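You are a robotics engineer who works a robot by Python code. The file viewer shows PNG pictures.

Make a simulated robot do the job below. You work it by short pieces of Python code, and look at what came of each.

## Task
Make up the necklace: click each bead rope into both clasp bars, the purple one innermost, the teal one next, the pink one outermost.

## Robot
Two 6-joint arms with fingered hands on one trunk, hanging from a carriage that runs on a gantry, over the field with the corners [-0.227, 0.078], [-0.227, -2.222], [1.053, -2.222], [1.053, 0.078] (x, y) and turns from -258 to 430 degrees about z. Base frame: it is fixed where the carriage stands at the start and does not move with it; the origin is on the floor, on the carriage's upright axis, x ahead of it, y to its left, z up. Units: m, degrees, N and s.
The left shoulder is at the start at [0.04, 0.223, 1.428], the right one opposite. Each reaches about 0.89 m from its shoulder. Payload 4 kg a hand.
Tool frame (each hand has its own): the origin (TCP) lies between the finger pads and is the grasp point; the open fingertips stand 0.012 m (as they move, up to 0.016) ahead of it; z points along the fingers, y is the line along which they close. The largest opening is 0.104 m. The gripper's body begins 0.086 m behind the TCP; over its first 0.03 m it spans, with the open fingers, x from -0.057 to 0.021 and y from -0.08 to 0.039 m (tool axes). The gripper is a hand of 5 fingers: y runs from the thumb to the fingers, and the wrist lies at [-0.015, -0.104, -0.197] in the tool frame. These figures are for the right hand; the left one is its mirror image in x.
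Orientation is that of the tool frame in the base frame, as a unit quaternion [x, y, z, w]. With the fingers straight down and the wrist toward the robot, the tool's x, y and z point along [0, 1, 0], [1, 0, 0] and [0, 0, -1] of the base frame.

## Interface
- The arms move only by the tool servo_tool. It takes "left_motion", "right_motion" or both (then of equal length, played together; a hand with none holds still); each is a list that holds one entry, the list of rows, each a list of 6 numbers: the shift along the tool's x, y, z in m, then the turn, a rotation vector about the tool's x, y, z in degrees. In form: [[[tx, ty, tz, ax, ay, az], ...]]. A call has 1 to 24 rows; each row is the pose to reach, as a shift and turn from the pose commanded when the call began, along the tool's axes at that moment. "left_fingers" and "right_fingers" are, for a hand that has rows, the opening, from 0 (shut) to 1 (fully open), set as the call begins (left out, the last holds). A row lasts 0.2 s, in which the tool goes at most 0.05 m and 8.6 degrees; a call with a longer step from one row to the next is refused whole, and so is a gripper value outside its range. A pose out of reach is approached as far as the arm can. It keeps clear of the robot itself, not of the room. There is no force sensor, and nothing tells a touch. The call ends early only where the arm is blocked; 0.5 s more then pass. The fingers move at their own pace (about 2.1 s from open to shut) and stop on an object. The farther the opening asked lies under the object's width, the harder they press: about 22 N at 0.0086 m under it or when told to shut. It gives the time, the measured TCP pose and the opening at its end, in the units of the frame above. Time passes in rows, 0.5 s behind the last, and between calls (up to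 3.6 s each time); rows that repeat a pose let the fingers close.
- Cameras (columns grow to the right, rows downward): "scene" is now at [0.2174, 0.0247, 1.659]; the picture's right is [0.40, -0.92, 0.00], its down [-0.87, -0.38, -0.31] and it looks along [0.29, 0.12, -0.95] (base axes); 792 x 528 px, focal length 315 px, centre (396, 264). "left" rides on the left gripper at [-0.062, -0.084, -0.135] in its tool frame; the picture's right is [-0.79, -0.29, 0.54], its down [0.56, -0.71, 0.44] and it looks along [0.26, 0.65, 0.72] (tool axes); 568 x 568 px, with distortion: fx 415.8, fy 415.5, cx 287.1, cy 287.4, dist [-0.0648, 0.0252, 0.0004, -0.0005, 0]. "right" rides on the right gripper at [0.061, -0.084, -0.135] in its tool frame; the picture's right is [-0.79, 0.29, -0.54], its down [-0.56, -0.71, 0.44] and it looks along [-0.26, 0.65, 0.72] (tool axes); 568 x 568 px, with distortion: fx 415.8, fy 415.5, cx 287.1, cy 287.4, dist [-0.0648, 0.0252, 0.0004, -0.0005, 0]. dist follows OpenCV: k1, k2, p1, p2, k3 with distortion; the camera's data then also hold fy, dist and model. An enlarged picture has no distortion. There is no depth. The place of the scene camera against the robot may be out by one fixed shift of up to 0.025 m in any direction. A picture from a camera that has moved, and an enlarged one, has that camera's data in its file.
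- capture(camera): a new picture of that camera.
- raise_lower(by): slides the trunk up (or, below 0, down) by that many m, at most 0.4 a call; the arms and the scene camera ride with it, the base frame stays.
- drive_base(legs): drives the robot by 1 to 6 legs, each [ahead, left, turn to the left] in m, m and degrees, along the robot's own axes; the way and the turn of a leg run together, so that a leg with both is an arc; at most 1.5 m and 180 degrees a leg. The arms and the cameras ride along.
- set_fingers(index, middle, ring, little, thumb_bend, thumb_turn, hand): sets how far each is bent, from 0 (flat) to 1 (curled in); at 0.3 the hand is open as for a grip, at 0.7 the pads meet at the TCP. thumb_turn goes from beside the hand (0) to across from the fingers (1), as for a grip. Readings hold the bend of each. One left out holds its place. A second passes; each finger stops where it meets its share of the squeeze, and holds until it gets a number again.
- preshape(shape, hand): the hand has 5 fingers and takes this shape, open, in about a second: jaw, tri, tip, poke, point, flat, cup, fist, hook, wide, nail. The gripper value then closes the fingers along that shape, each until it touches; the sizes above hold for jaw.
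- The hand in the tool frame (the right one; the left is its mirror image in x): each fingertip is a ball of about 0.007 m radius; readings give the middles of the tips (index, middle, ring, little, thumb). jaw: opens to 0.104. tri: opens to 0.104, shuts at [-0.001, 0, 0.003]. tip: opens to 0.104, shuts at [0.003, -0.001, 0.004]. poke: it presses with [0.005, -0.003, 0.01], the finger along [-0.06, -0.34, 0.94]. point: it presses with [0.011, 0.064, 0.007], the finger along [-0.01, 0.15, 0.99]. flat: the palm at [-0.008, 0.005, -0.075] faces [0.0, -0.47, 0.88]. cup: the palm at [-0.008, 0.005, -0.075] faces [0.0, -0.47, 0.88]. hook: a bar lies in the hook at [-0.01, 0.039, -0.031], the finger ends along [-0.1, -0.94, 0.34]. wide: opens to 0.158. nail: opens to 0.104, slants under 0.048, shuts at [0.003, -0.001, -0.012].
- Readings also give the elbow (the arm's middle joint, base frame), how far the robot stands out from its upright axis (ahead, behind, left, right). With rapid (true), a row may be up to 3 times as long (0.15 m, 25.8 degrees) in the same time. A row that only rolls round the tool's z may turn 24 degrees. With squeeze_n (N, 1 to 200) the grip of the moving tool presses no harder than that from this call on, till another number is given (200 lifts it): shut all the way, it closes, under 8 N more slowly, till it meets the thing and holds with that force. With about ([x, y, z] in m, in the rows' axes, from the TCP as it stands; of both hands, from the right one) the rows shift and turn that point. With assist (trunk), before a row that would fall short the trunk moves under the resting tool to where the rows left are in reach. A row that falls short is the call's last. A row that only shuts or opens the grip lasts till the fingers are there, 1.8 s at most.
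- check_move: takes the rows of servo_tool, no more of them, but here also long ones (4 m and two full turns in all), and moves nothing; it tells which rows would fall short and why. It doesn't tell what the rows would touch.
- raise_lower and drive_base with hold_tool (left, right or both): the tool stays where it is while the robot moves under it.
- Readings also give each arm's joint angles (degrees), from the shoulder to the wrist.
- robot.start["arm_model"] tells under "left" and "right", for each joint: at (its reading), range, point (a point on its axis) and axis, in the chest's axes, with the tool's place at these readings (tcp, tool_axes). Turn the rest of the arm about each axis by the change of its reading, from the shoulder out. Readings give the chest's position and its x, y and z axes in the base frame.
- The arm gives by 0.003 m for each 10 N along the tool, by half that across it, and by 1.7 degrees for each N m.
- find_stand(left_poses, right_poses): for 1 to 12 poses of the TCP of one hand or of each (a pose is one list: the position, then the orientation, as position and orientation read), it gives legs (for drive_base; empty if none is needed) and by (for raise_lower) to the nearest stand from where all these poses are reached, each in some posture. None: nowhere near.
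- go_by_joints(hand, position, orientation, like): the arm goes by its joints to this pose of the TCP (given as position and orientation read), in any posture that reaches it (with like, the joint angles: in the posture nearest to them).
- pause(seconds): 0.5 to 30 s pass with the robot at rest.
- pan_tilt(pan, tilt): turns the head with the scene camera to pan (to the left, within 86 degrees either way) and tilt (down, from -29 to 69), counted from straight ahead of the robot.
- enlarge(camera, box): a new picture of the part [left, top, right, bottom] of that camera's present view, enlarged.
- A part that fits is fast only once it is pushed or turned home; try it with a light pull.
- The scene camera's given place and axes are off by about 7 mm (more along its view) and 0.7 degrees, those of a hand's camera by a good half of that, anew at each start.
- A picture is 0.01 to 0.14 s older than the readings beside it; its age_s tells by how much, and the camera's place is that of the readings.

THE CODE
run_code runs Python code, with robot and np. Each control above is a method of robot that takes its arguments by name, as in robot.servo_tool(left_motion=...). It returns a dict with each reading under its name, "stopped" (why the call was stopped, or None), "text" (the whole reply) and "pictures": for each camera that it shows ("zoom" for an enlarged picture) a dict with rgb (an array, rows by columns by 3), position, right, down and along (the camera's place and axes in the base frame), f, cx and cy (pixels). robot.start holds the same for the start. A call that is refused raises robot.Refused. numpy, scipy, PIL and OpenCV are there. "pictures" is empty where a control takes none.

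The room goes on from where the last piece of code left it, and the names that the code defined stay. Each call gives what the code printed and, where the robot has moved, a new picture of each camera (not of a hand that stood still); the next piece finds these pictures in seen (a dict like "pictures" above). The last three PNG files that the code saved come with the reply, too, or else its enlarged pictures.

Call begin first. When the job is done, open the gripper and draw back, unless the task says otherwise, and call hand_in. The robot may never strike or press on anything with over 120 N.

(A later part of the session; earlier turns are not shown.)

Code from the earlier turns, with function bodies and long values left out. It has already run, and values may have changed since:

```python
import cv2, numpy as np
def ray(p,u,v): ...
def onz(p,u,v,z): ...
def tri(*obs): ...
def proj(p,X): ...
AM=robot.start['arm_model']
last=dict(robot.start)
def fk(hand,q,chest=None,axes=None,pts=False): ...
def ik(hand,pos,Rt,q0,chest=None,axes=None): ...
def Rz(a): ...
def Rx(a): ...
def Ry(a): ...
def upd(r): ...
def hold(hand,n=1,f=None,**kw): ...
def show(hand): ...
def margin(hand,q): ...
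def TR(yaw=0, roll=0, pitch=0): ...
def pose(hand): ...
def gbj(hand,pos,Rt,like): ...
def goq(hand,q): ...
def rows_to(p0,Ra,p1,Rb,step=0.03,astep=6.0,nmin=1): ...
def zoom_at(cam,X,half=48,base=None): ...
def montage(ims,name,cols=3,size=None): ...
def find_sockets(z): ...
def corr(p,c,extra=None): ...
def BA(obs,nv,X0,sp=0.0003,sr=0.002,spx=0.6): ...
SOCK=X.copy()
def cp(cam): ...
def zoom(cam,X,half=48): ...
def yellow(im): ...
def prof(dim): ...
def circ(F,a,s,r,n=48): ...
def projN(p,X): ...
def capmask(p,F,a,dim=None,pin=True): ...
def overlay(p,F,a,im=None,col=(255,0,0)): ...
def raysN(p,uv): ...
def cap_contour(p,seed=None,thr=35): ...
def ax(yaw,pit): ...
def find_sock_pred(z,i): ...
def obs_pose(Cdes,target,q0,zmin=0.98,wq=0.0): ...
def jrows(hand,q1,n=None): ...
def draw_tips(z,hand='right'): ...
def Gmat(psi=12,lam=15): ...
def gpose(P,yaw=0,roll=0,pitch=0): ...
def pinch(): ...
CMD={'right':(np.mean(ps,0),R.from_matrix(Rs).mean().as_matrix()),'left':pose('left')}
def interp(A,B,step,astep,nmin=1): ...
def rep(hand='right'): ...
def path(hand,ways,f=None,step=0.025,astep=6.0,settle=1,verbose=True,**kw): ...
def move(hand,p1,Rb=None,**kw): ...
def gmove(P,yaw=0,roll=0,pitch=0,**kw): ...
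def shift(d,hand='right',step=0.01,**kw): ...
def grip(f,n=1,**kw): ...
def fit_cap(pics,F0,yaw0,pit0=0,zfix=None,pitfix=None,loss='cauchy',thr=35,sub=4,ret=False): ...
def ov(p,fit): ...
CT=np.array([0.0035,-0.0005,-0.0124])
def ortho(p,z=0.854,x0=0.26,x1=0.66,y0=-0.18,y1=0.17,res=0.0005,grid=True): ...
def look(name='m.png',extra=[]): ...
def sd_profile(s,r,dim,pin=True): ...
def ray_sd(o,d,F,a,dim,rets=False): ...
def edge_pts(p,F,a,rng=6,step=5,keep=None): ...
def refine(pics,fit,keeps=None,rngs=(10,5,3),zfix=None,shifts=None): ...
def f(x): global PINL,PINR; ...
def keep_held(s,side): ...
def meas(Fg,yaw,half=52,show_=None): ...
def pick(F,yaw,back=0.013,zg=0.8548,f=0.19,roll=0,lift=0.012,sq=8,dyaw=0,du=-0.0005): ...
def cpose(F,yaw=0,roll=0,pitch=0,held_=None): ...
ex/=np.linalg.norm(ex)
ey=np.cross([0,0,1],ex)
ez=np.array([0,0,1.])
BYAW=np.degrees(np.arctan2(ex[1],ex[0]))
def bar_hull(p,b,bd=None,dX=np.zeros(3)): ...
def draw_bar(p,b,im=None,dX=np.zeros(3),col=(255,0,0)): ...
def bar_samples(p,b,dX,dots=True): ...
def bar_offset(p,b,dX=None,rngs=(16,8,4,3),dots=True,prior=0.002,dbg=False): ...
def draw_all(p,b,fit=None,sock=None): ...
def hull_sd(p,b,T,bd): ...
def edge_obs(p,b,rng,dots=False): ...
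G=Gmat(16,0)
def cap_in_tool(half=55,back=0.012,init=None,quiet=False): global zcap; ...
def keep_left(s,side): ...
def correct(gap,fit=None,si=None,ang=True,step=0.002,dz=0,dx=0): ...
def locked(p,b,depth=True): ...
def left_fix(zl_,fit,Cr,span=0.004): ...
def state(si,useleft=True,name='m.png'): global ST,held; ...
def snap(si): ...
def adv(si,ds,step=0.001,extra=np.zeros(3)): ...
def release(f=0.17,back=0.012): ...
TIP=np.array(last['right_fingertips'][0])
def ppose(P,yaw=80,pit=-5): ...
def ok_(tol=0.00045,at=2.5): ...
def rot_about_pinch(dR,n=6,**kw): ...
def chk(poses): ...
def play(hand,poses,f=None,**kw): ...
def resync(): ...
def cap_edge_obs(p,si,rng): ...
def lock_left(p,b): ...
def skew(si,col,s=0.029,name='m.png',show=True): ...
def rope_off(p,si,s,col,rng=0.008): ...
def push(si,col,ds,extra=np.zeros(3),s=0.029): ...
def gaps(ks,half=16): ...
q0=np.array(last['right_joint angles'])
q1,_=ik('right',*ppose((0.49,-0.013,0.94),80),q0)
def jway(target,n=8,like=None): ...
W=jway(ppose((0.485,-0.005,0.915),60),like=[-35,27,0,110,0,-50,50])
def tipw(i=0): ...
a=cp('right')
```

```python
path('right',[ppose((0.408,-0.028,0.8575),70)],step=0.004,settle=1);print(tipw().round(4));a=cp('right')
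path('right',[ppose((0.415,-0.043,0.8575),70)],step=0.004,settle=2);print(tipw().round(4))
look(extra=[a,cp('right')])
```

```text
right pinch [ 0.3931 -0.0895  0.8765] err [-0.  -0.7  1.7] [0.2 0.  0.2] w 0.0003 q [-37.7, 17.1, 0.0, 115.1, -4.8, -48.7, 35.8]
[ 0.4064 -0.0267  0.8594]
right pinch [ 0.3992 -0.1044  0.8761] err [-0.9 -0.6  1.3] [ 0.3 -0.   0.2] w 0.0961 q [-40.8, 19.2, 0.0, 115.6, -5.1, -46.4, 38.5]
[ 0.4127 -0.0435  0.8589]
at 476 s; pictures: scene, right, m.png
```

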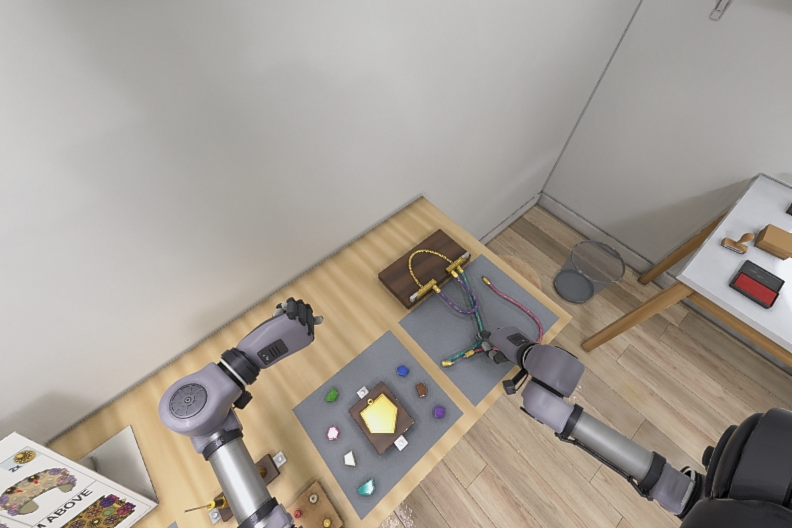

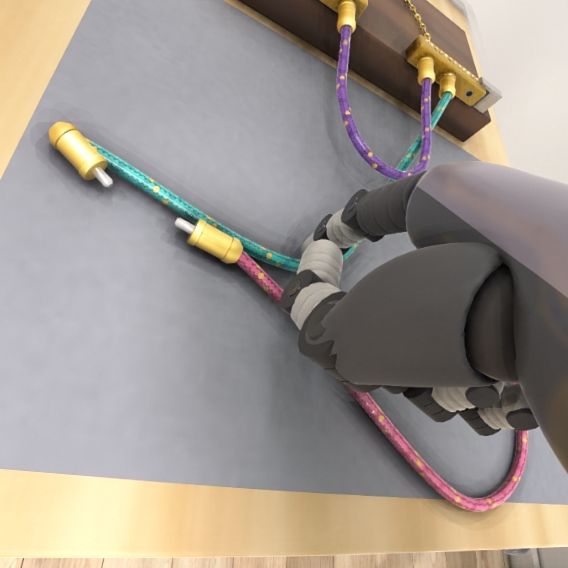

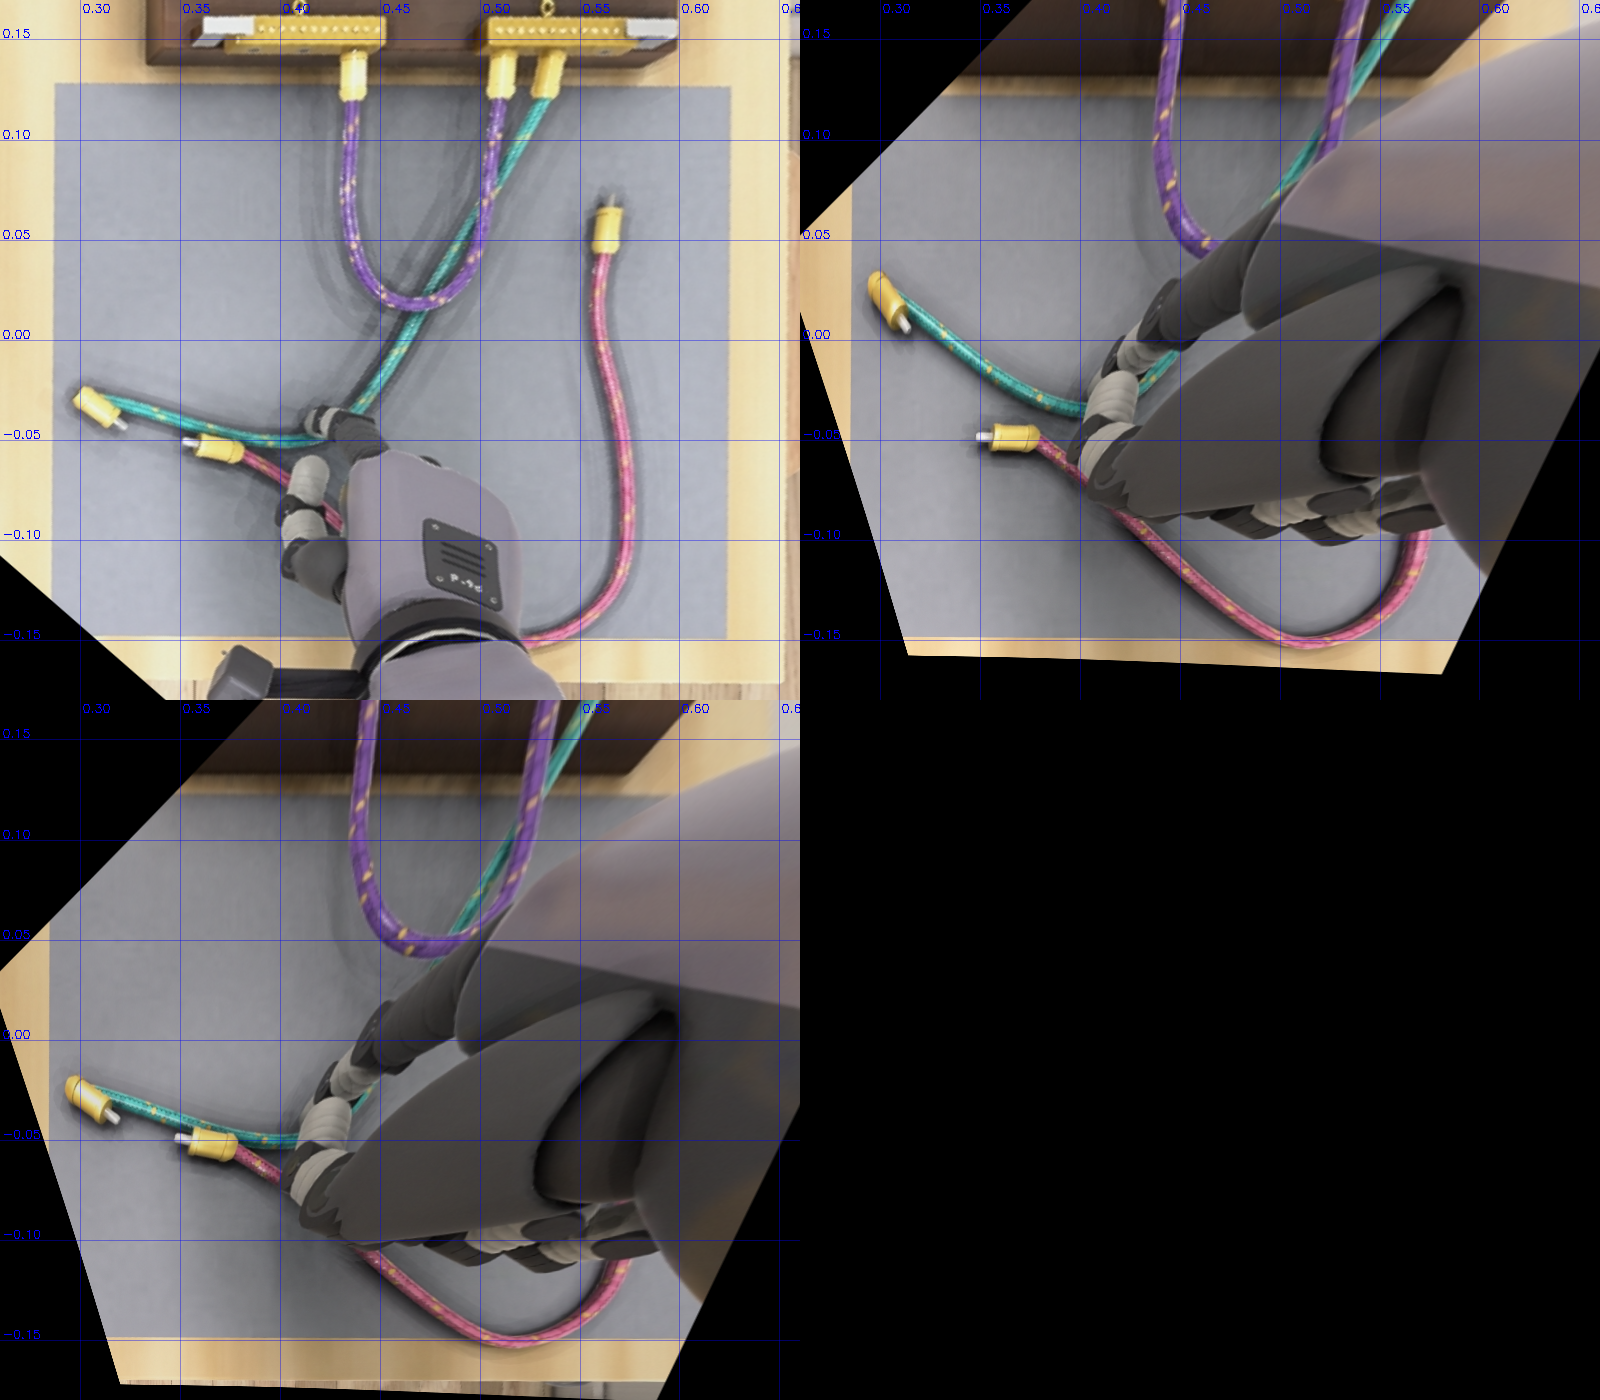

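```python
path('right',[ppose((0.425,-0.026,0.8578),70)],step=0.003,settle=2);print(tipw().round(4));a=cp('right')
path('right',[ppose((0.44,-0.014,0.8578),70)],step=0.003,settle=3);print(tipw().round(4))
look(extra=[a,cp('right')])
```

```text
right pinch [ 0.4102 -0.0886  0.8752] err [ 0.1 -1.8  0.1] [0.1 0.1 0.2] w 0.0 q [-38.2, 21.3, 0.0, 114.3, -2.6, -47.7, 38.3]
[ 0.423  -0.0274  0.8571]
right pinch [ 0.4245 -0.0773  0.8758] err [-0.6 -2.5  0.7] [0.1 0.2 0.3] w 0.0 q [-36.5, 24.3, 0.0, 112.4, -0.2, -47.4, 39.0]
[ 0.4387 -0.0155  0.8584]
at 481 s; pictures: scene, right, m.png
```

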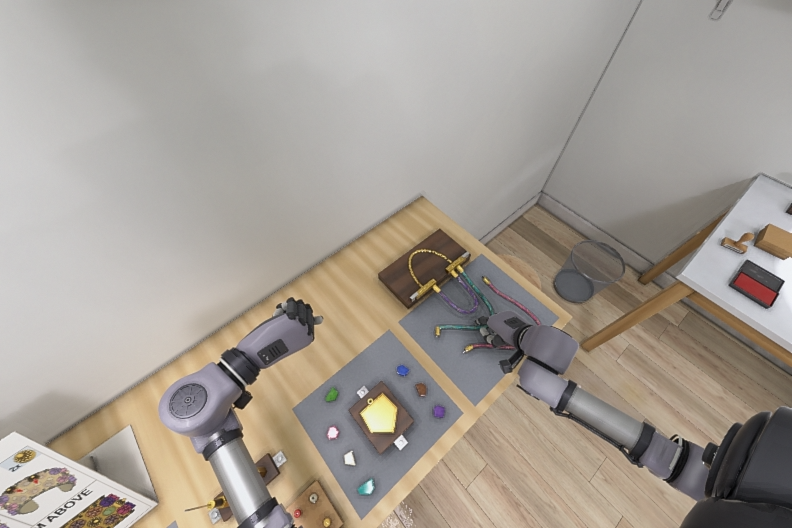

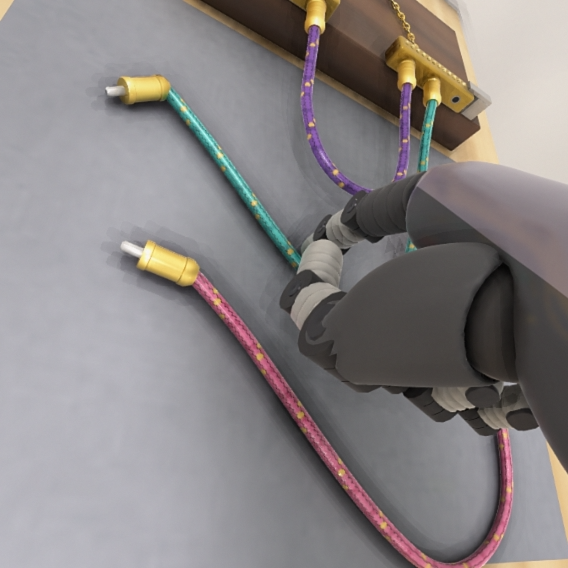

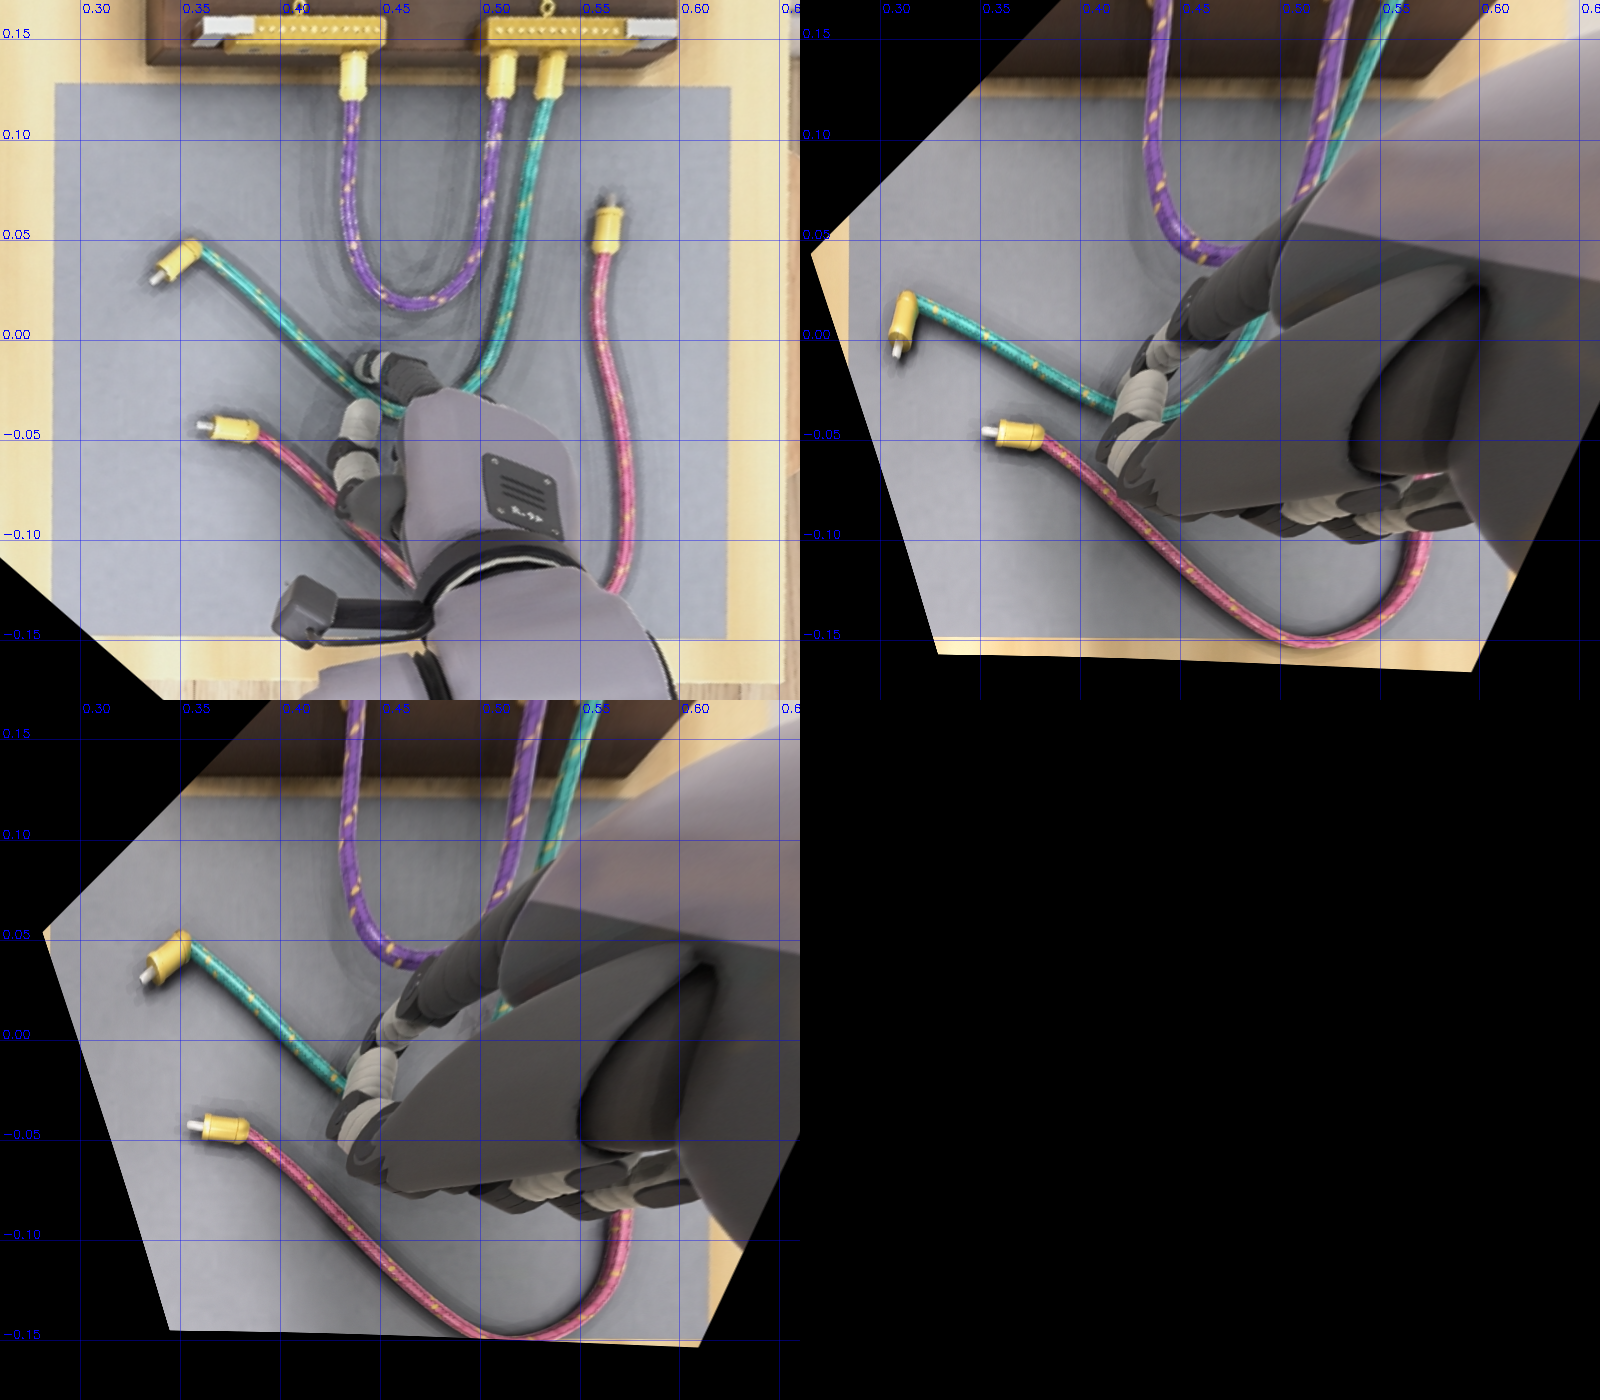

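```python
path('right',[ppose((0.448,-0.009,0.8578),70)],step=0.002,settle=3);print(tipw().round(4));a=cp('right')
upd(robot.pause(seconds=2))
look(extra=[a,cp('right')])
```

```text
right pinch [ 0.4327 -0.0723  0.8759] err [-0.4 -2.5  0.8] [0.1 0.1 0.2] w 0.0 q [-35.9, 25.8, 0.0, 111.7, 1.1, -47.2, 39.5]
[ 0.447  -0.0105  0.8585]
at 485 s; pictures: scene, right, m.png
```

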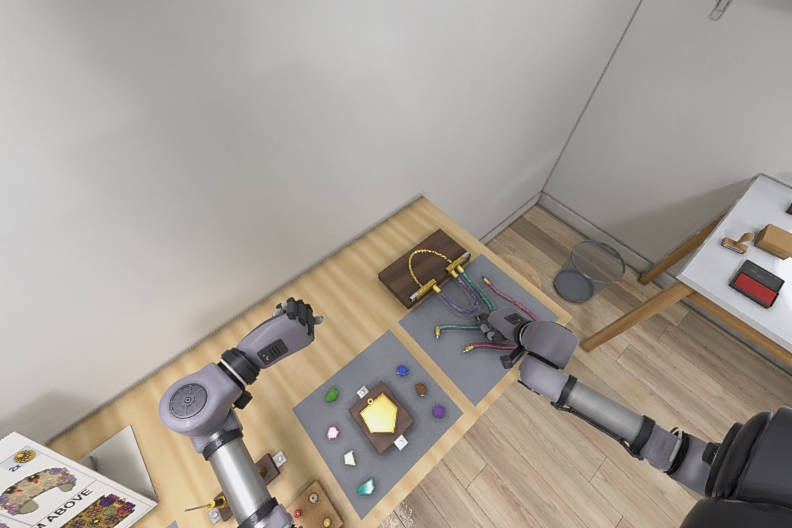

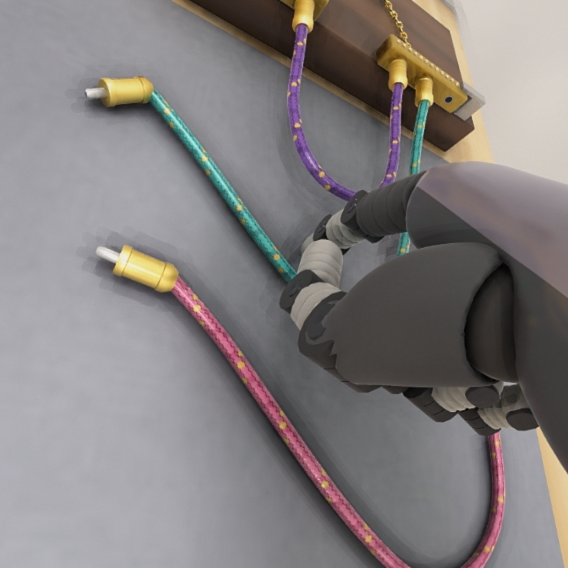

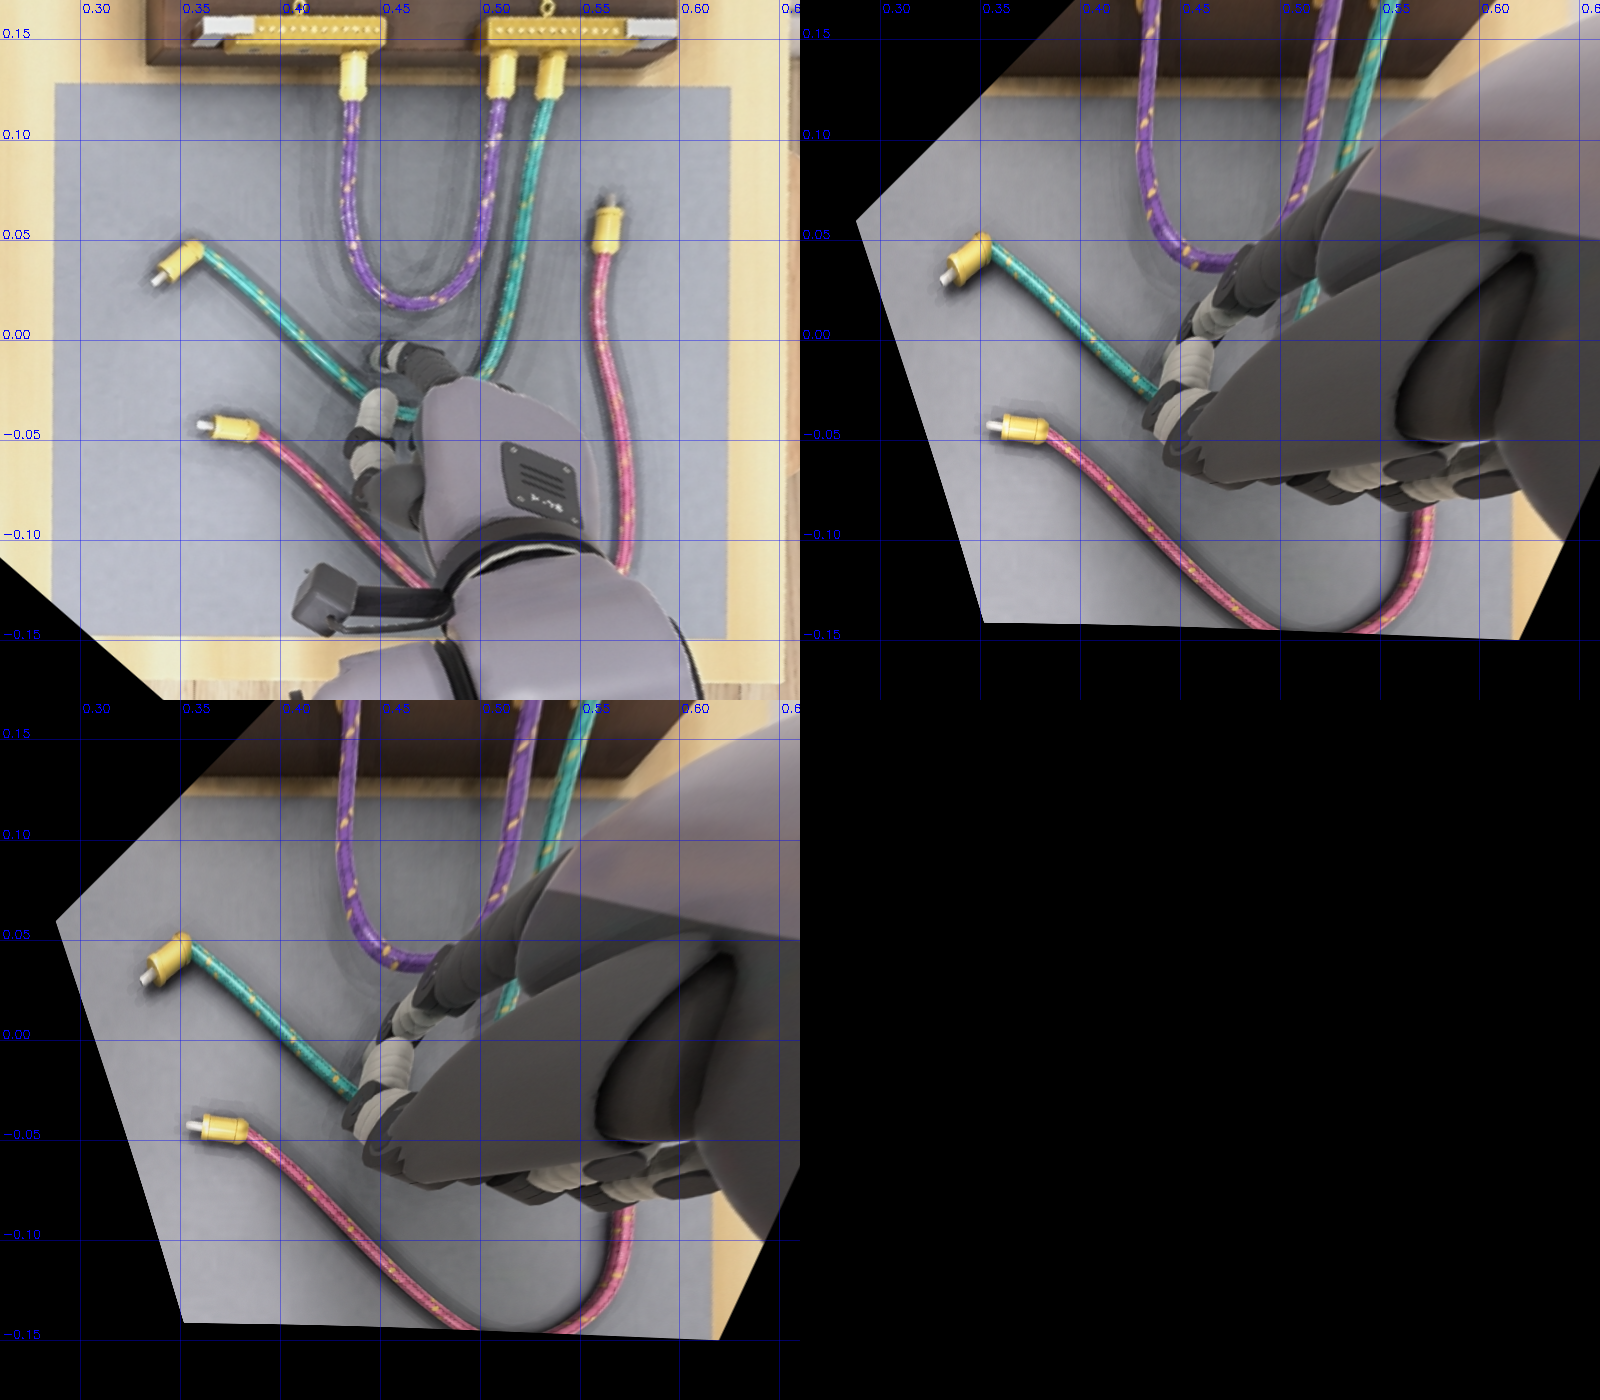

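```python
path('right',[ppose((0.452,-0.012,0.90),70)],step=0.01,settle=0,verbose=False)
path('right',[gpose((0.42,0.0,0.94),30)],step=0.02,settle=1)
upd(robot.preshape(shape='nail',hand='right'))
H0=(CT+G@np.array([0.0125,-0.001,0.0]),G@np.array([np.cos(np.radians(6)),-np.sin(np.radians(6)),0]))
ROLL=15
Fp=SOCK[2]-ey*0.002-ez*0.001+np.array([-0.001,-0.001,-0.0007])
T=cpose(Fp,BYAW,ROLL,0,H0);up=-T[1][:,2]
path('right',[(T[0]+up*0.03-ey*0.004,T[1])],f=0.18,step=0.02,settle=3)
zr_=locked(zoom('right',SOCK[2]-ey*0.004+ez*0.008,110),0);print(zr_['dX'],zr_['res'])
montage([zr_['rgb'],zoom('left',SOCK[2]-ey*0.012+ez*0.015,70)['rgb']],'m.png',2)
```

```text
right pinch [ 0.4195 -0.0033  0.9412] err [-0.4 -3.3  1.2] [0.  0.  0.4] w 0.0 q [-12.9, 4.3, 0.0, 108.9, -31.7, -86.9, 75.7]
right pinch [0.4216 0.1105 0.9158] err [-1.8 -4.  -0.1] [-0.1  0.1  0.2] w 0.0184 q [17.7, 7.5, 0.0, 75.4, -13.5, -105.4, 104.6]
[-0.0006 -0.001  -0.0006] 0.4170369569447495
at 493 s; pictures: scene, right, m.png
```

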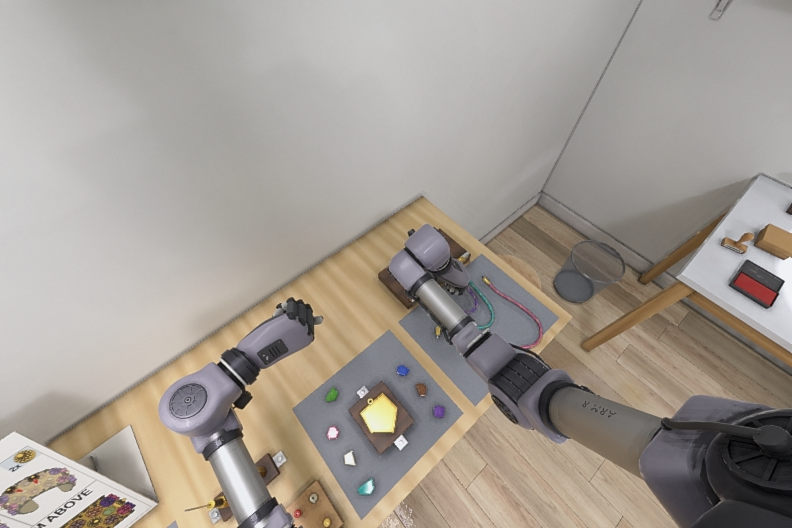

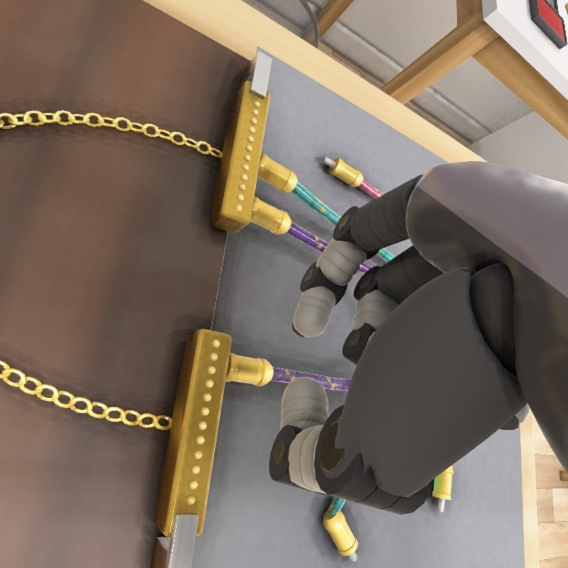

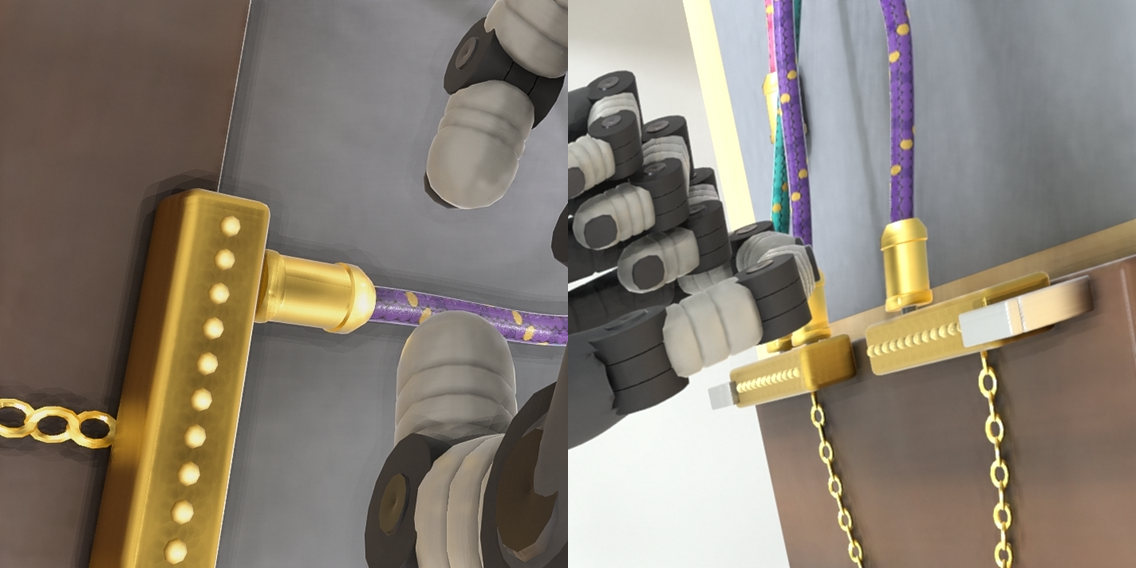

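```python
path('right',[(T[0]+up*0.012-ey*0.001,T[1])],step=0.006,settle=4)
a=[zoom('right',SOCK[2]-ey*0.010,85)['rgb'],zoom('left',SOCK[2]-ey*0.012+ez*0.005,40)['rgb']]
path('right',[T],step=0.003,settle=4)
b=[zoom('right',SOCK[2]-ey*0.010,85)['rgb'],zoom('left',SOCK[2]-ey*0.012+ez*0.005,40)['rgb']]
montage(a+b,'m.png',2)
```

```text
right pinch [0.4178 0.1142 0.8979] err [-1.  -3.3 -0.6] [-0.1  0.1  0.2] w 0.0185 q [18.2, 6.6, 0.0, 71.5, -14.2, -102.1, 105.6]
right pinch [0.4147 0.1155 0.8869] err [-1. -3.  0.] [-0.1  0.1  0.2] w 0.0185 q [18.8, 6.0, 0.0, 68.7, -14.5, -100.0, 106.3]
at 496 s; pictures: scene, right, m.png
```

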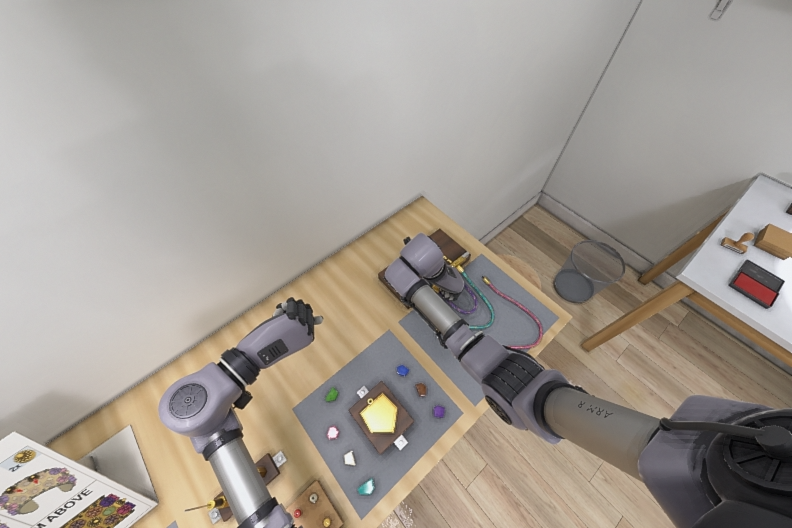

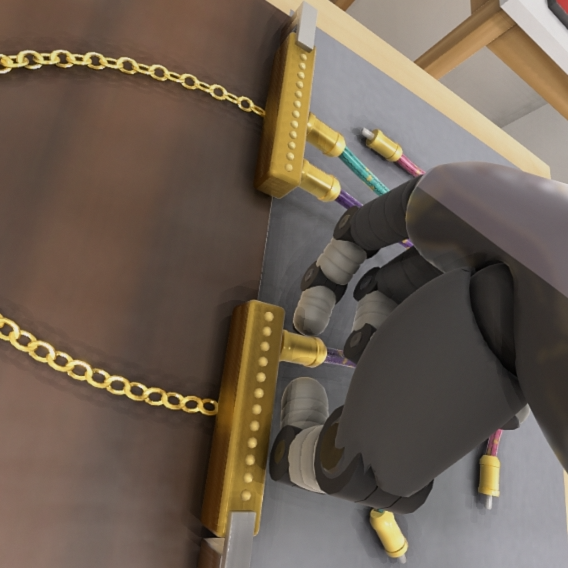

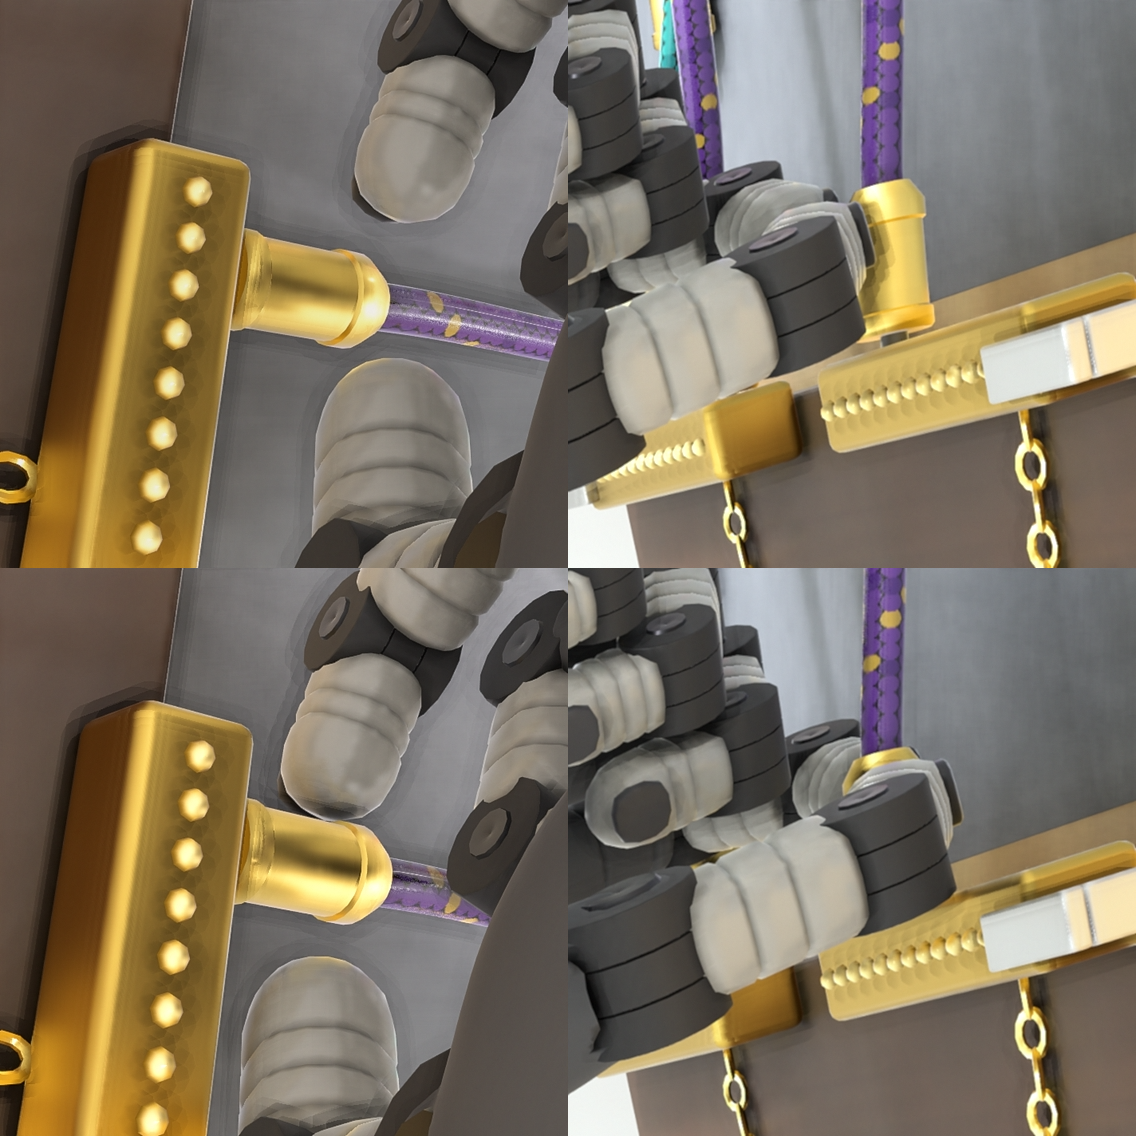

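```python
CMD['right']=(CMD['right'][0]+np.array([-0.001,-0.003,0.0]),CMD['right'][1])
shift(ex*0.0025+ey*0.002+ez*0.0005,step=0.0015,settle=3)
a=[zoom('right',SOCK[2]-ey*0.010,85)['rgb'],zoom('left',SOCK[2]-ey*0.012+ez*0.005,40)['rgb']]
play('right',[CMD['right']],0.0,squeeze_n=5);grip(None,7)
b=[zoom('right',SOCK[2]-ey*0.010,85)['rgb'],zoom('left',SOCK[2]-ey*0.012+ez*0.005,40)['rgb']]
d,ims=skew(2,'purple',s=0.027,show=False)
montage(a+b+ims,'m.png',2)
```

```text
right pinch [0.4181 0.1191 0.8882] err [0.9 1.6 0.8] [-0.1  0.1  0.2] w 0.0185 q [19.3, 6.3, 0.0, 68.0, -14.4, -99.8, 106.2]
right pinch [0.4184 0.1189 0.8882] err [1.2 1.4 0.8] [-0.1  0.1  0.2] w 0.0069 q [19.3, 6.3, 0.0, 68.1, -14.3, -99.8, 106.2]
  tips [[7.4, 8.9, -12.2], [-0.1, -11.6, -12.5]]
  off -0.55 width 5.30 n [0.99 0.17]
  off -3.05 width 5.70 n [0.39 0.92]
rope offset x,z mm [ 0.02 -3.32] angles [ 0.  -7.1] locks [-0.  -1.6 -0.8] [0.7 0.  1.6]
at 500 s; pictures: scene, right, m.png
```

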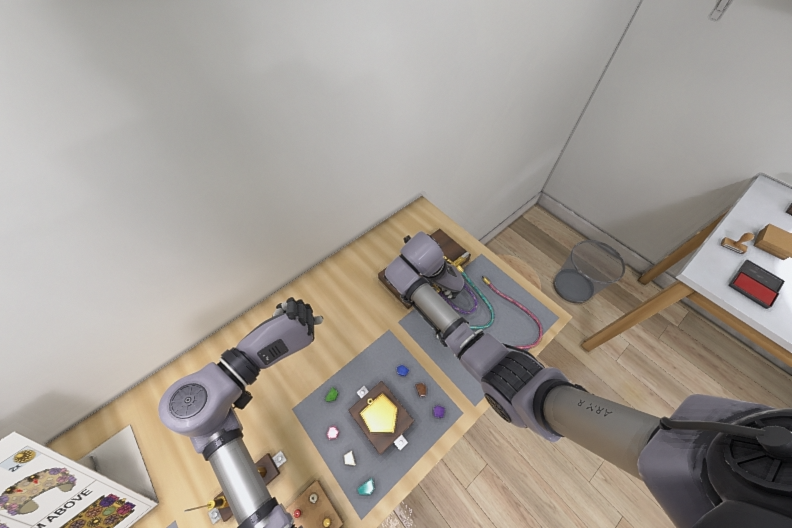

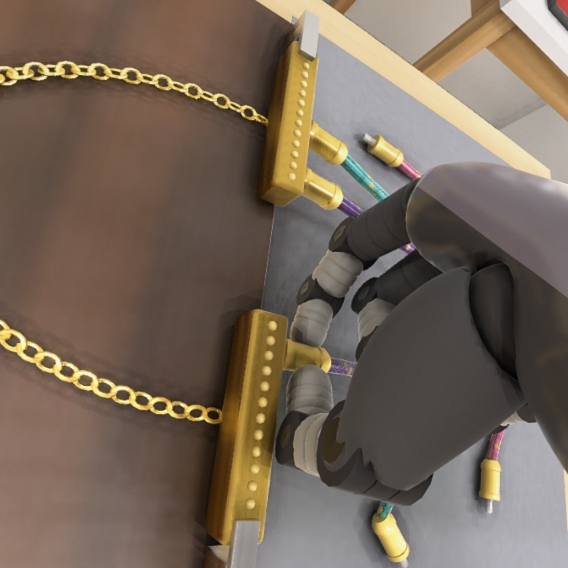

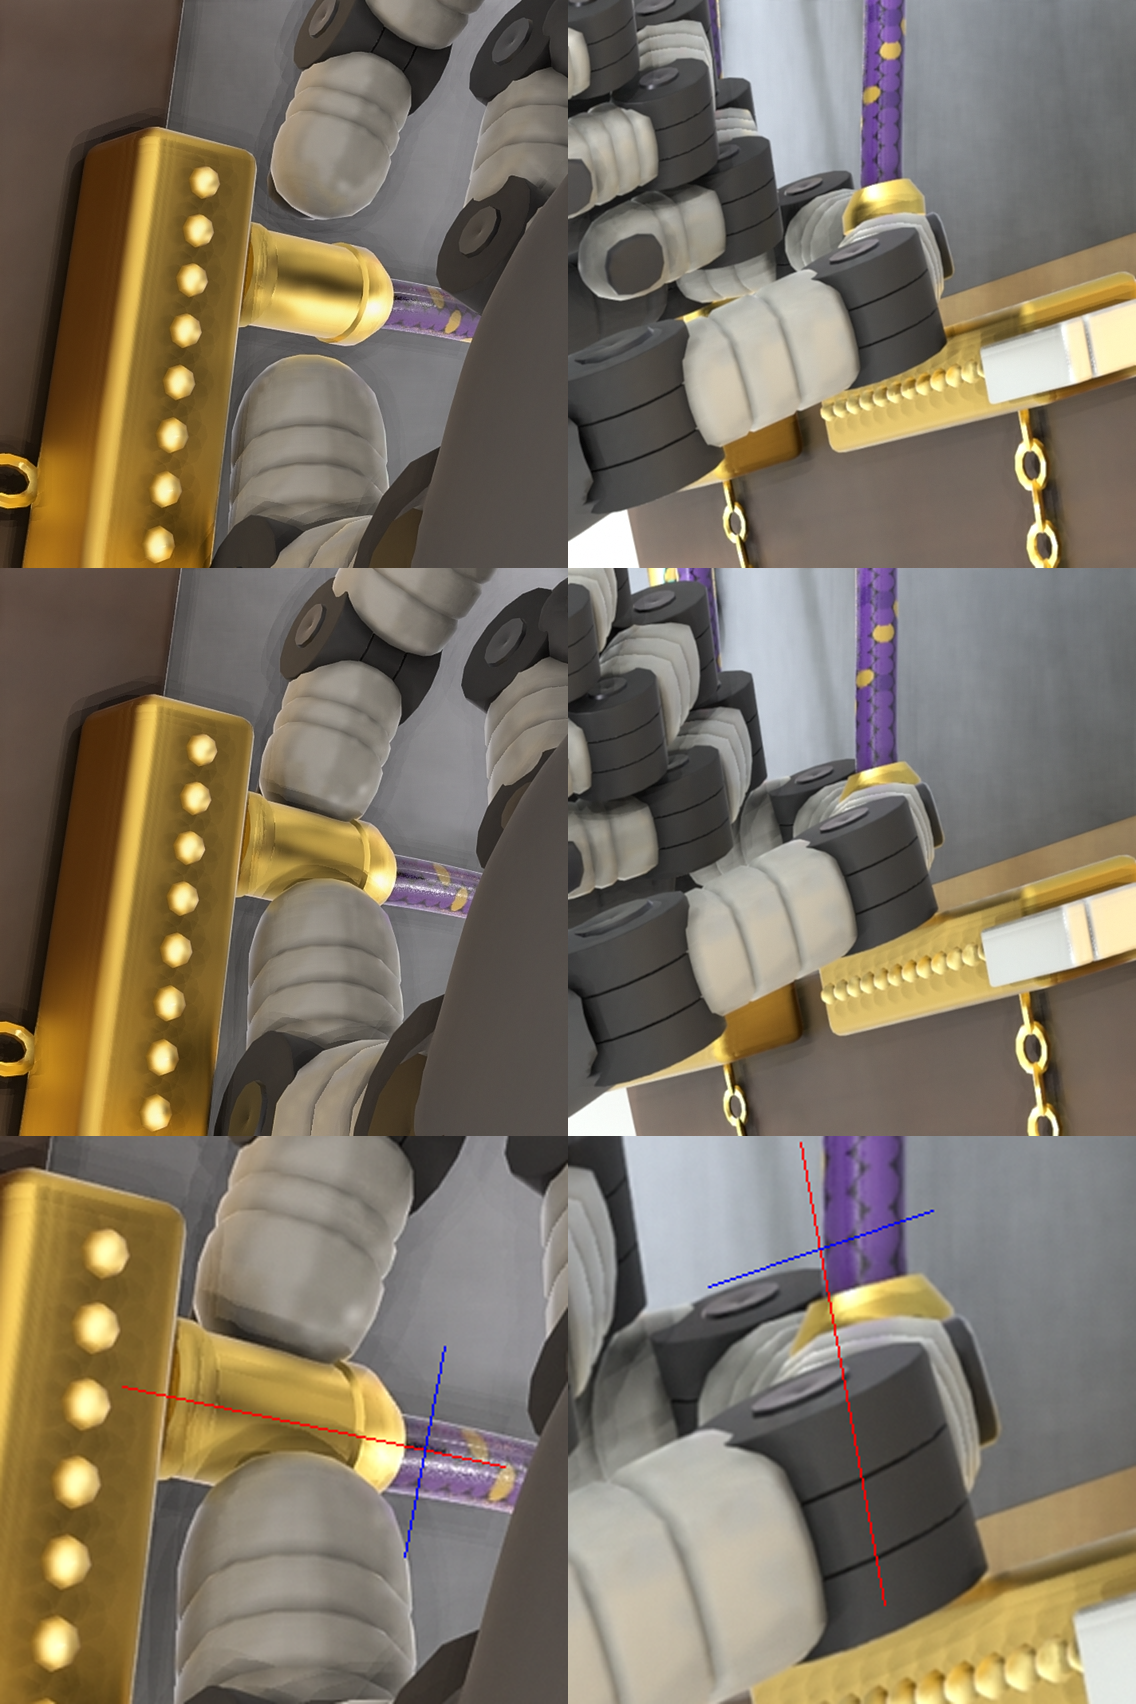

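```python
grip(0.0,4,squeeze_n=14)
push(2,'purple',[0.0005,0.002,0.002],extra=ez*0.0017,s=0.027)
```

```text
right pinch [0.4186 0.1188 0.8883] err [1.4 1.3 0.9] [-0.1  0.1  0.2] w 0.0055 q [19.3, 6.3, 0.0, 68.1, -14.3, -99.9, 106.2]
  tips [[6.8, 7.9, -12.4], [-0.1, -11.6, -12.5]]
right pinch [0.4171 0.1193 0.8885] err [-0.1  1.3 -0.6] [-0.1  0.1  0.2] w 0.0053 q [19.3, 6.3, 0.0, 68.3, -14.3, -100.1, 106.1]
  off -1.45 width 5.30 n [0.99 0.17]
  off -2.65 width 5.90 n [0.39 0.92]
rope offset x,z mm [-1.05 -2.43] angles [-2.2 -5.2] locks [-1.  -1.9  0.3] [0.7 0.1 1.5]
right pinch [0.4161 0.1199 0.8894] err [-1.2 -0.2  0.3] [-0.2  0.1  0.2] w 0.0047 q [19.6, 6.2, 0.0, 67.8, -14.4, -100.0, 106.2]
  off -1.20 width 5.00 n [0.99 0.17]
  off -2.15 width 5.70 n [0.39 0.92]
rope offset x,z mm [-0.88 -1.96] angles [-1.9 -4.2] locks [ 0.6 -0.5 -1.2] [0.1 0.1 0.3]
right pinch [0.4164 0.1194 0.8894] err [-0.8 -2.7  0.3] [-0.3  0.   0.2] w 0.0047 q [19.8, 6.2, 0.0, 67.4, -14.5, -99.8, 106.3]
  off -1.20 width 5.00 n [0.99 0.17]
  off -3.85 width 5.70 n [0.39 0.92]
rope offset x,z mm [-0.53 -3.96] angles [-1.1 -8.4] locks [-0.1 -1.6 -0. ] [0.4 0.1 0.9]
at 505 s; pictures: scene, m.png
```

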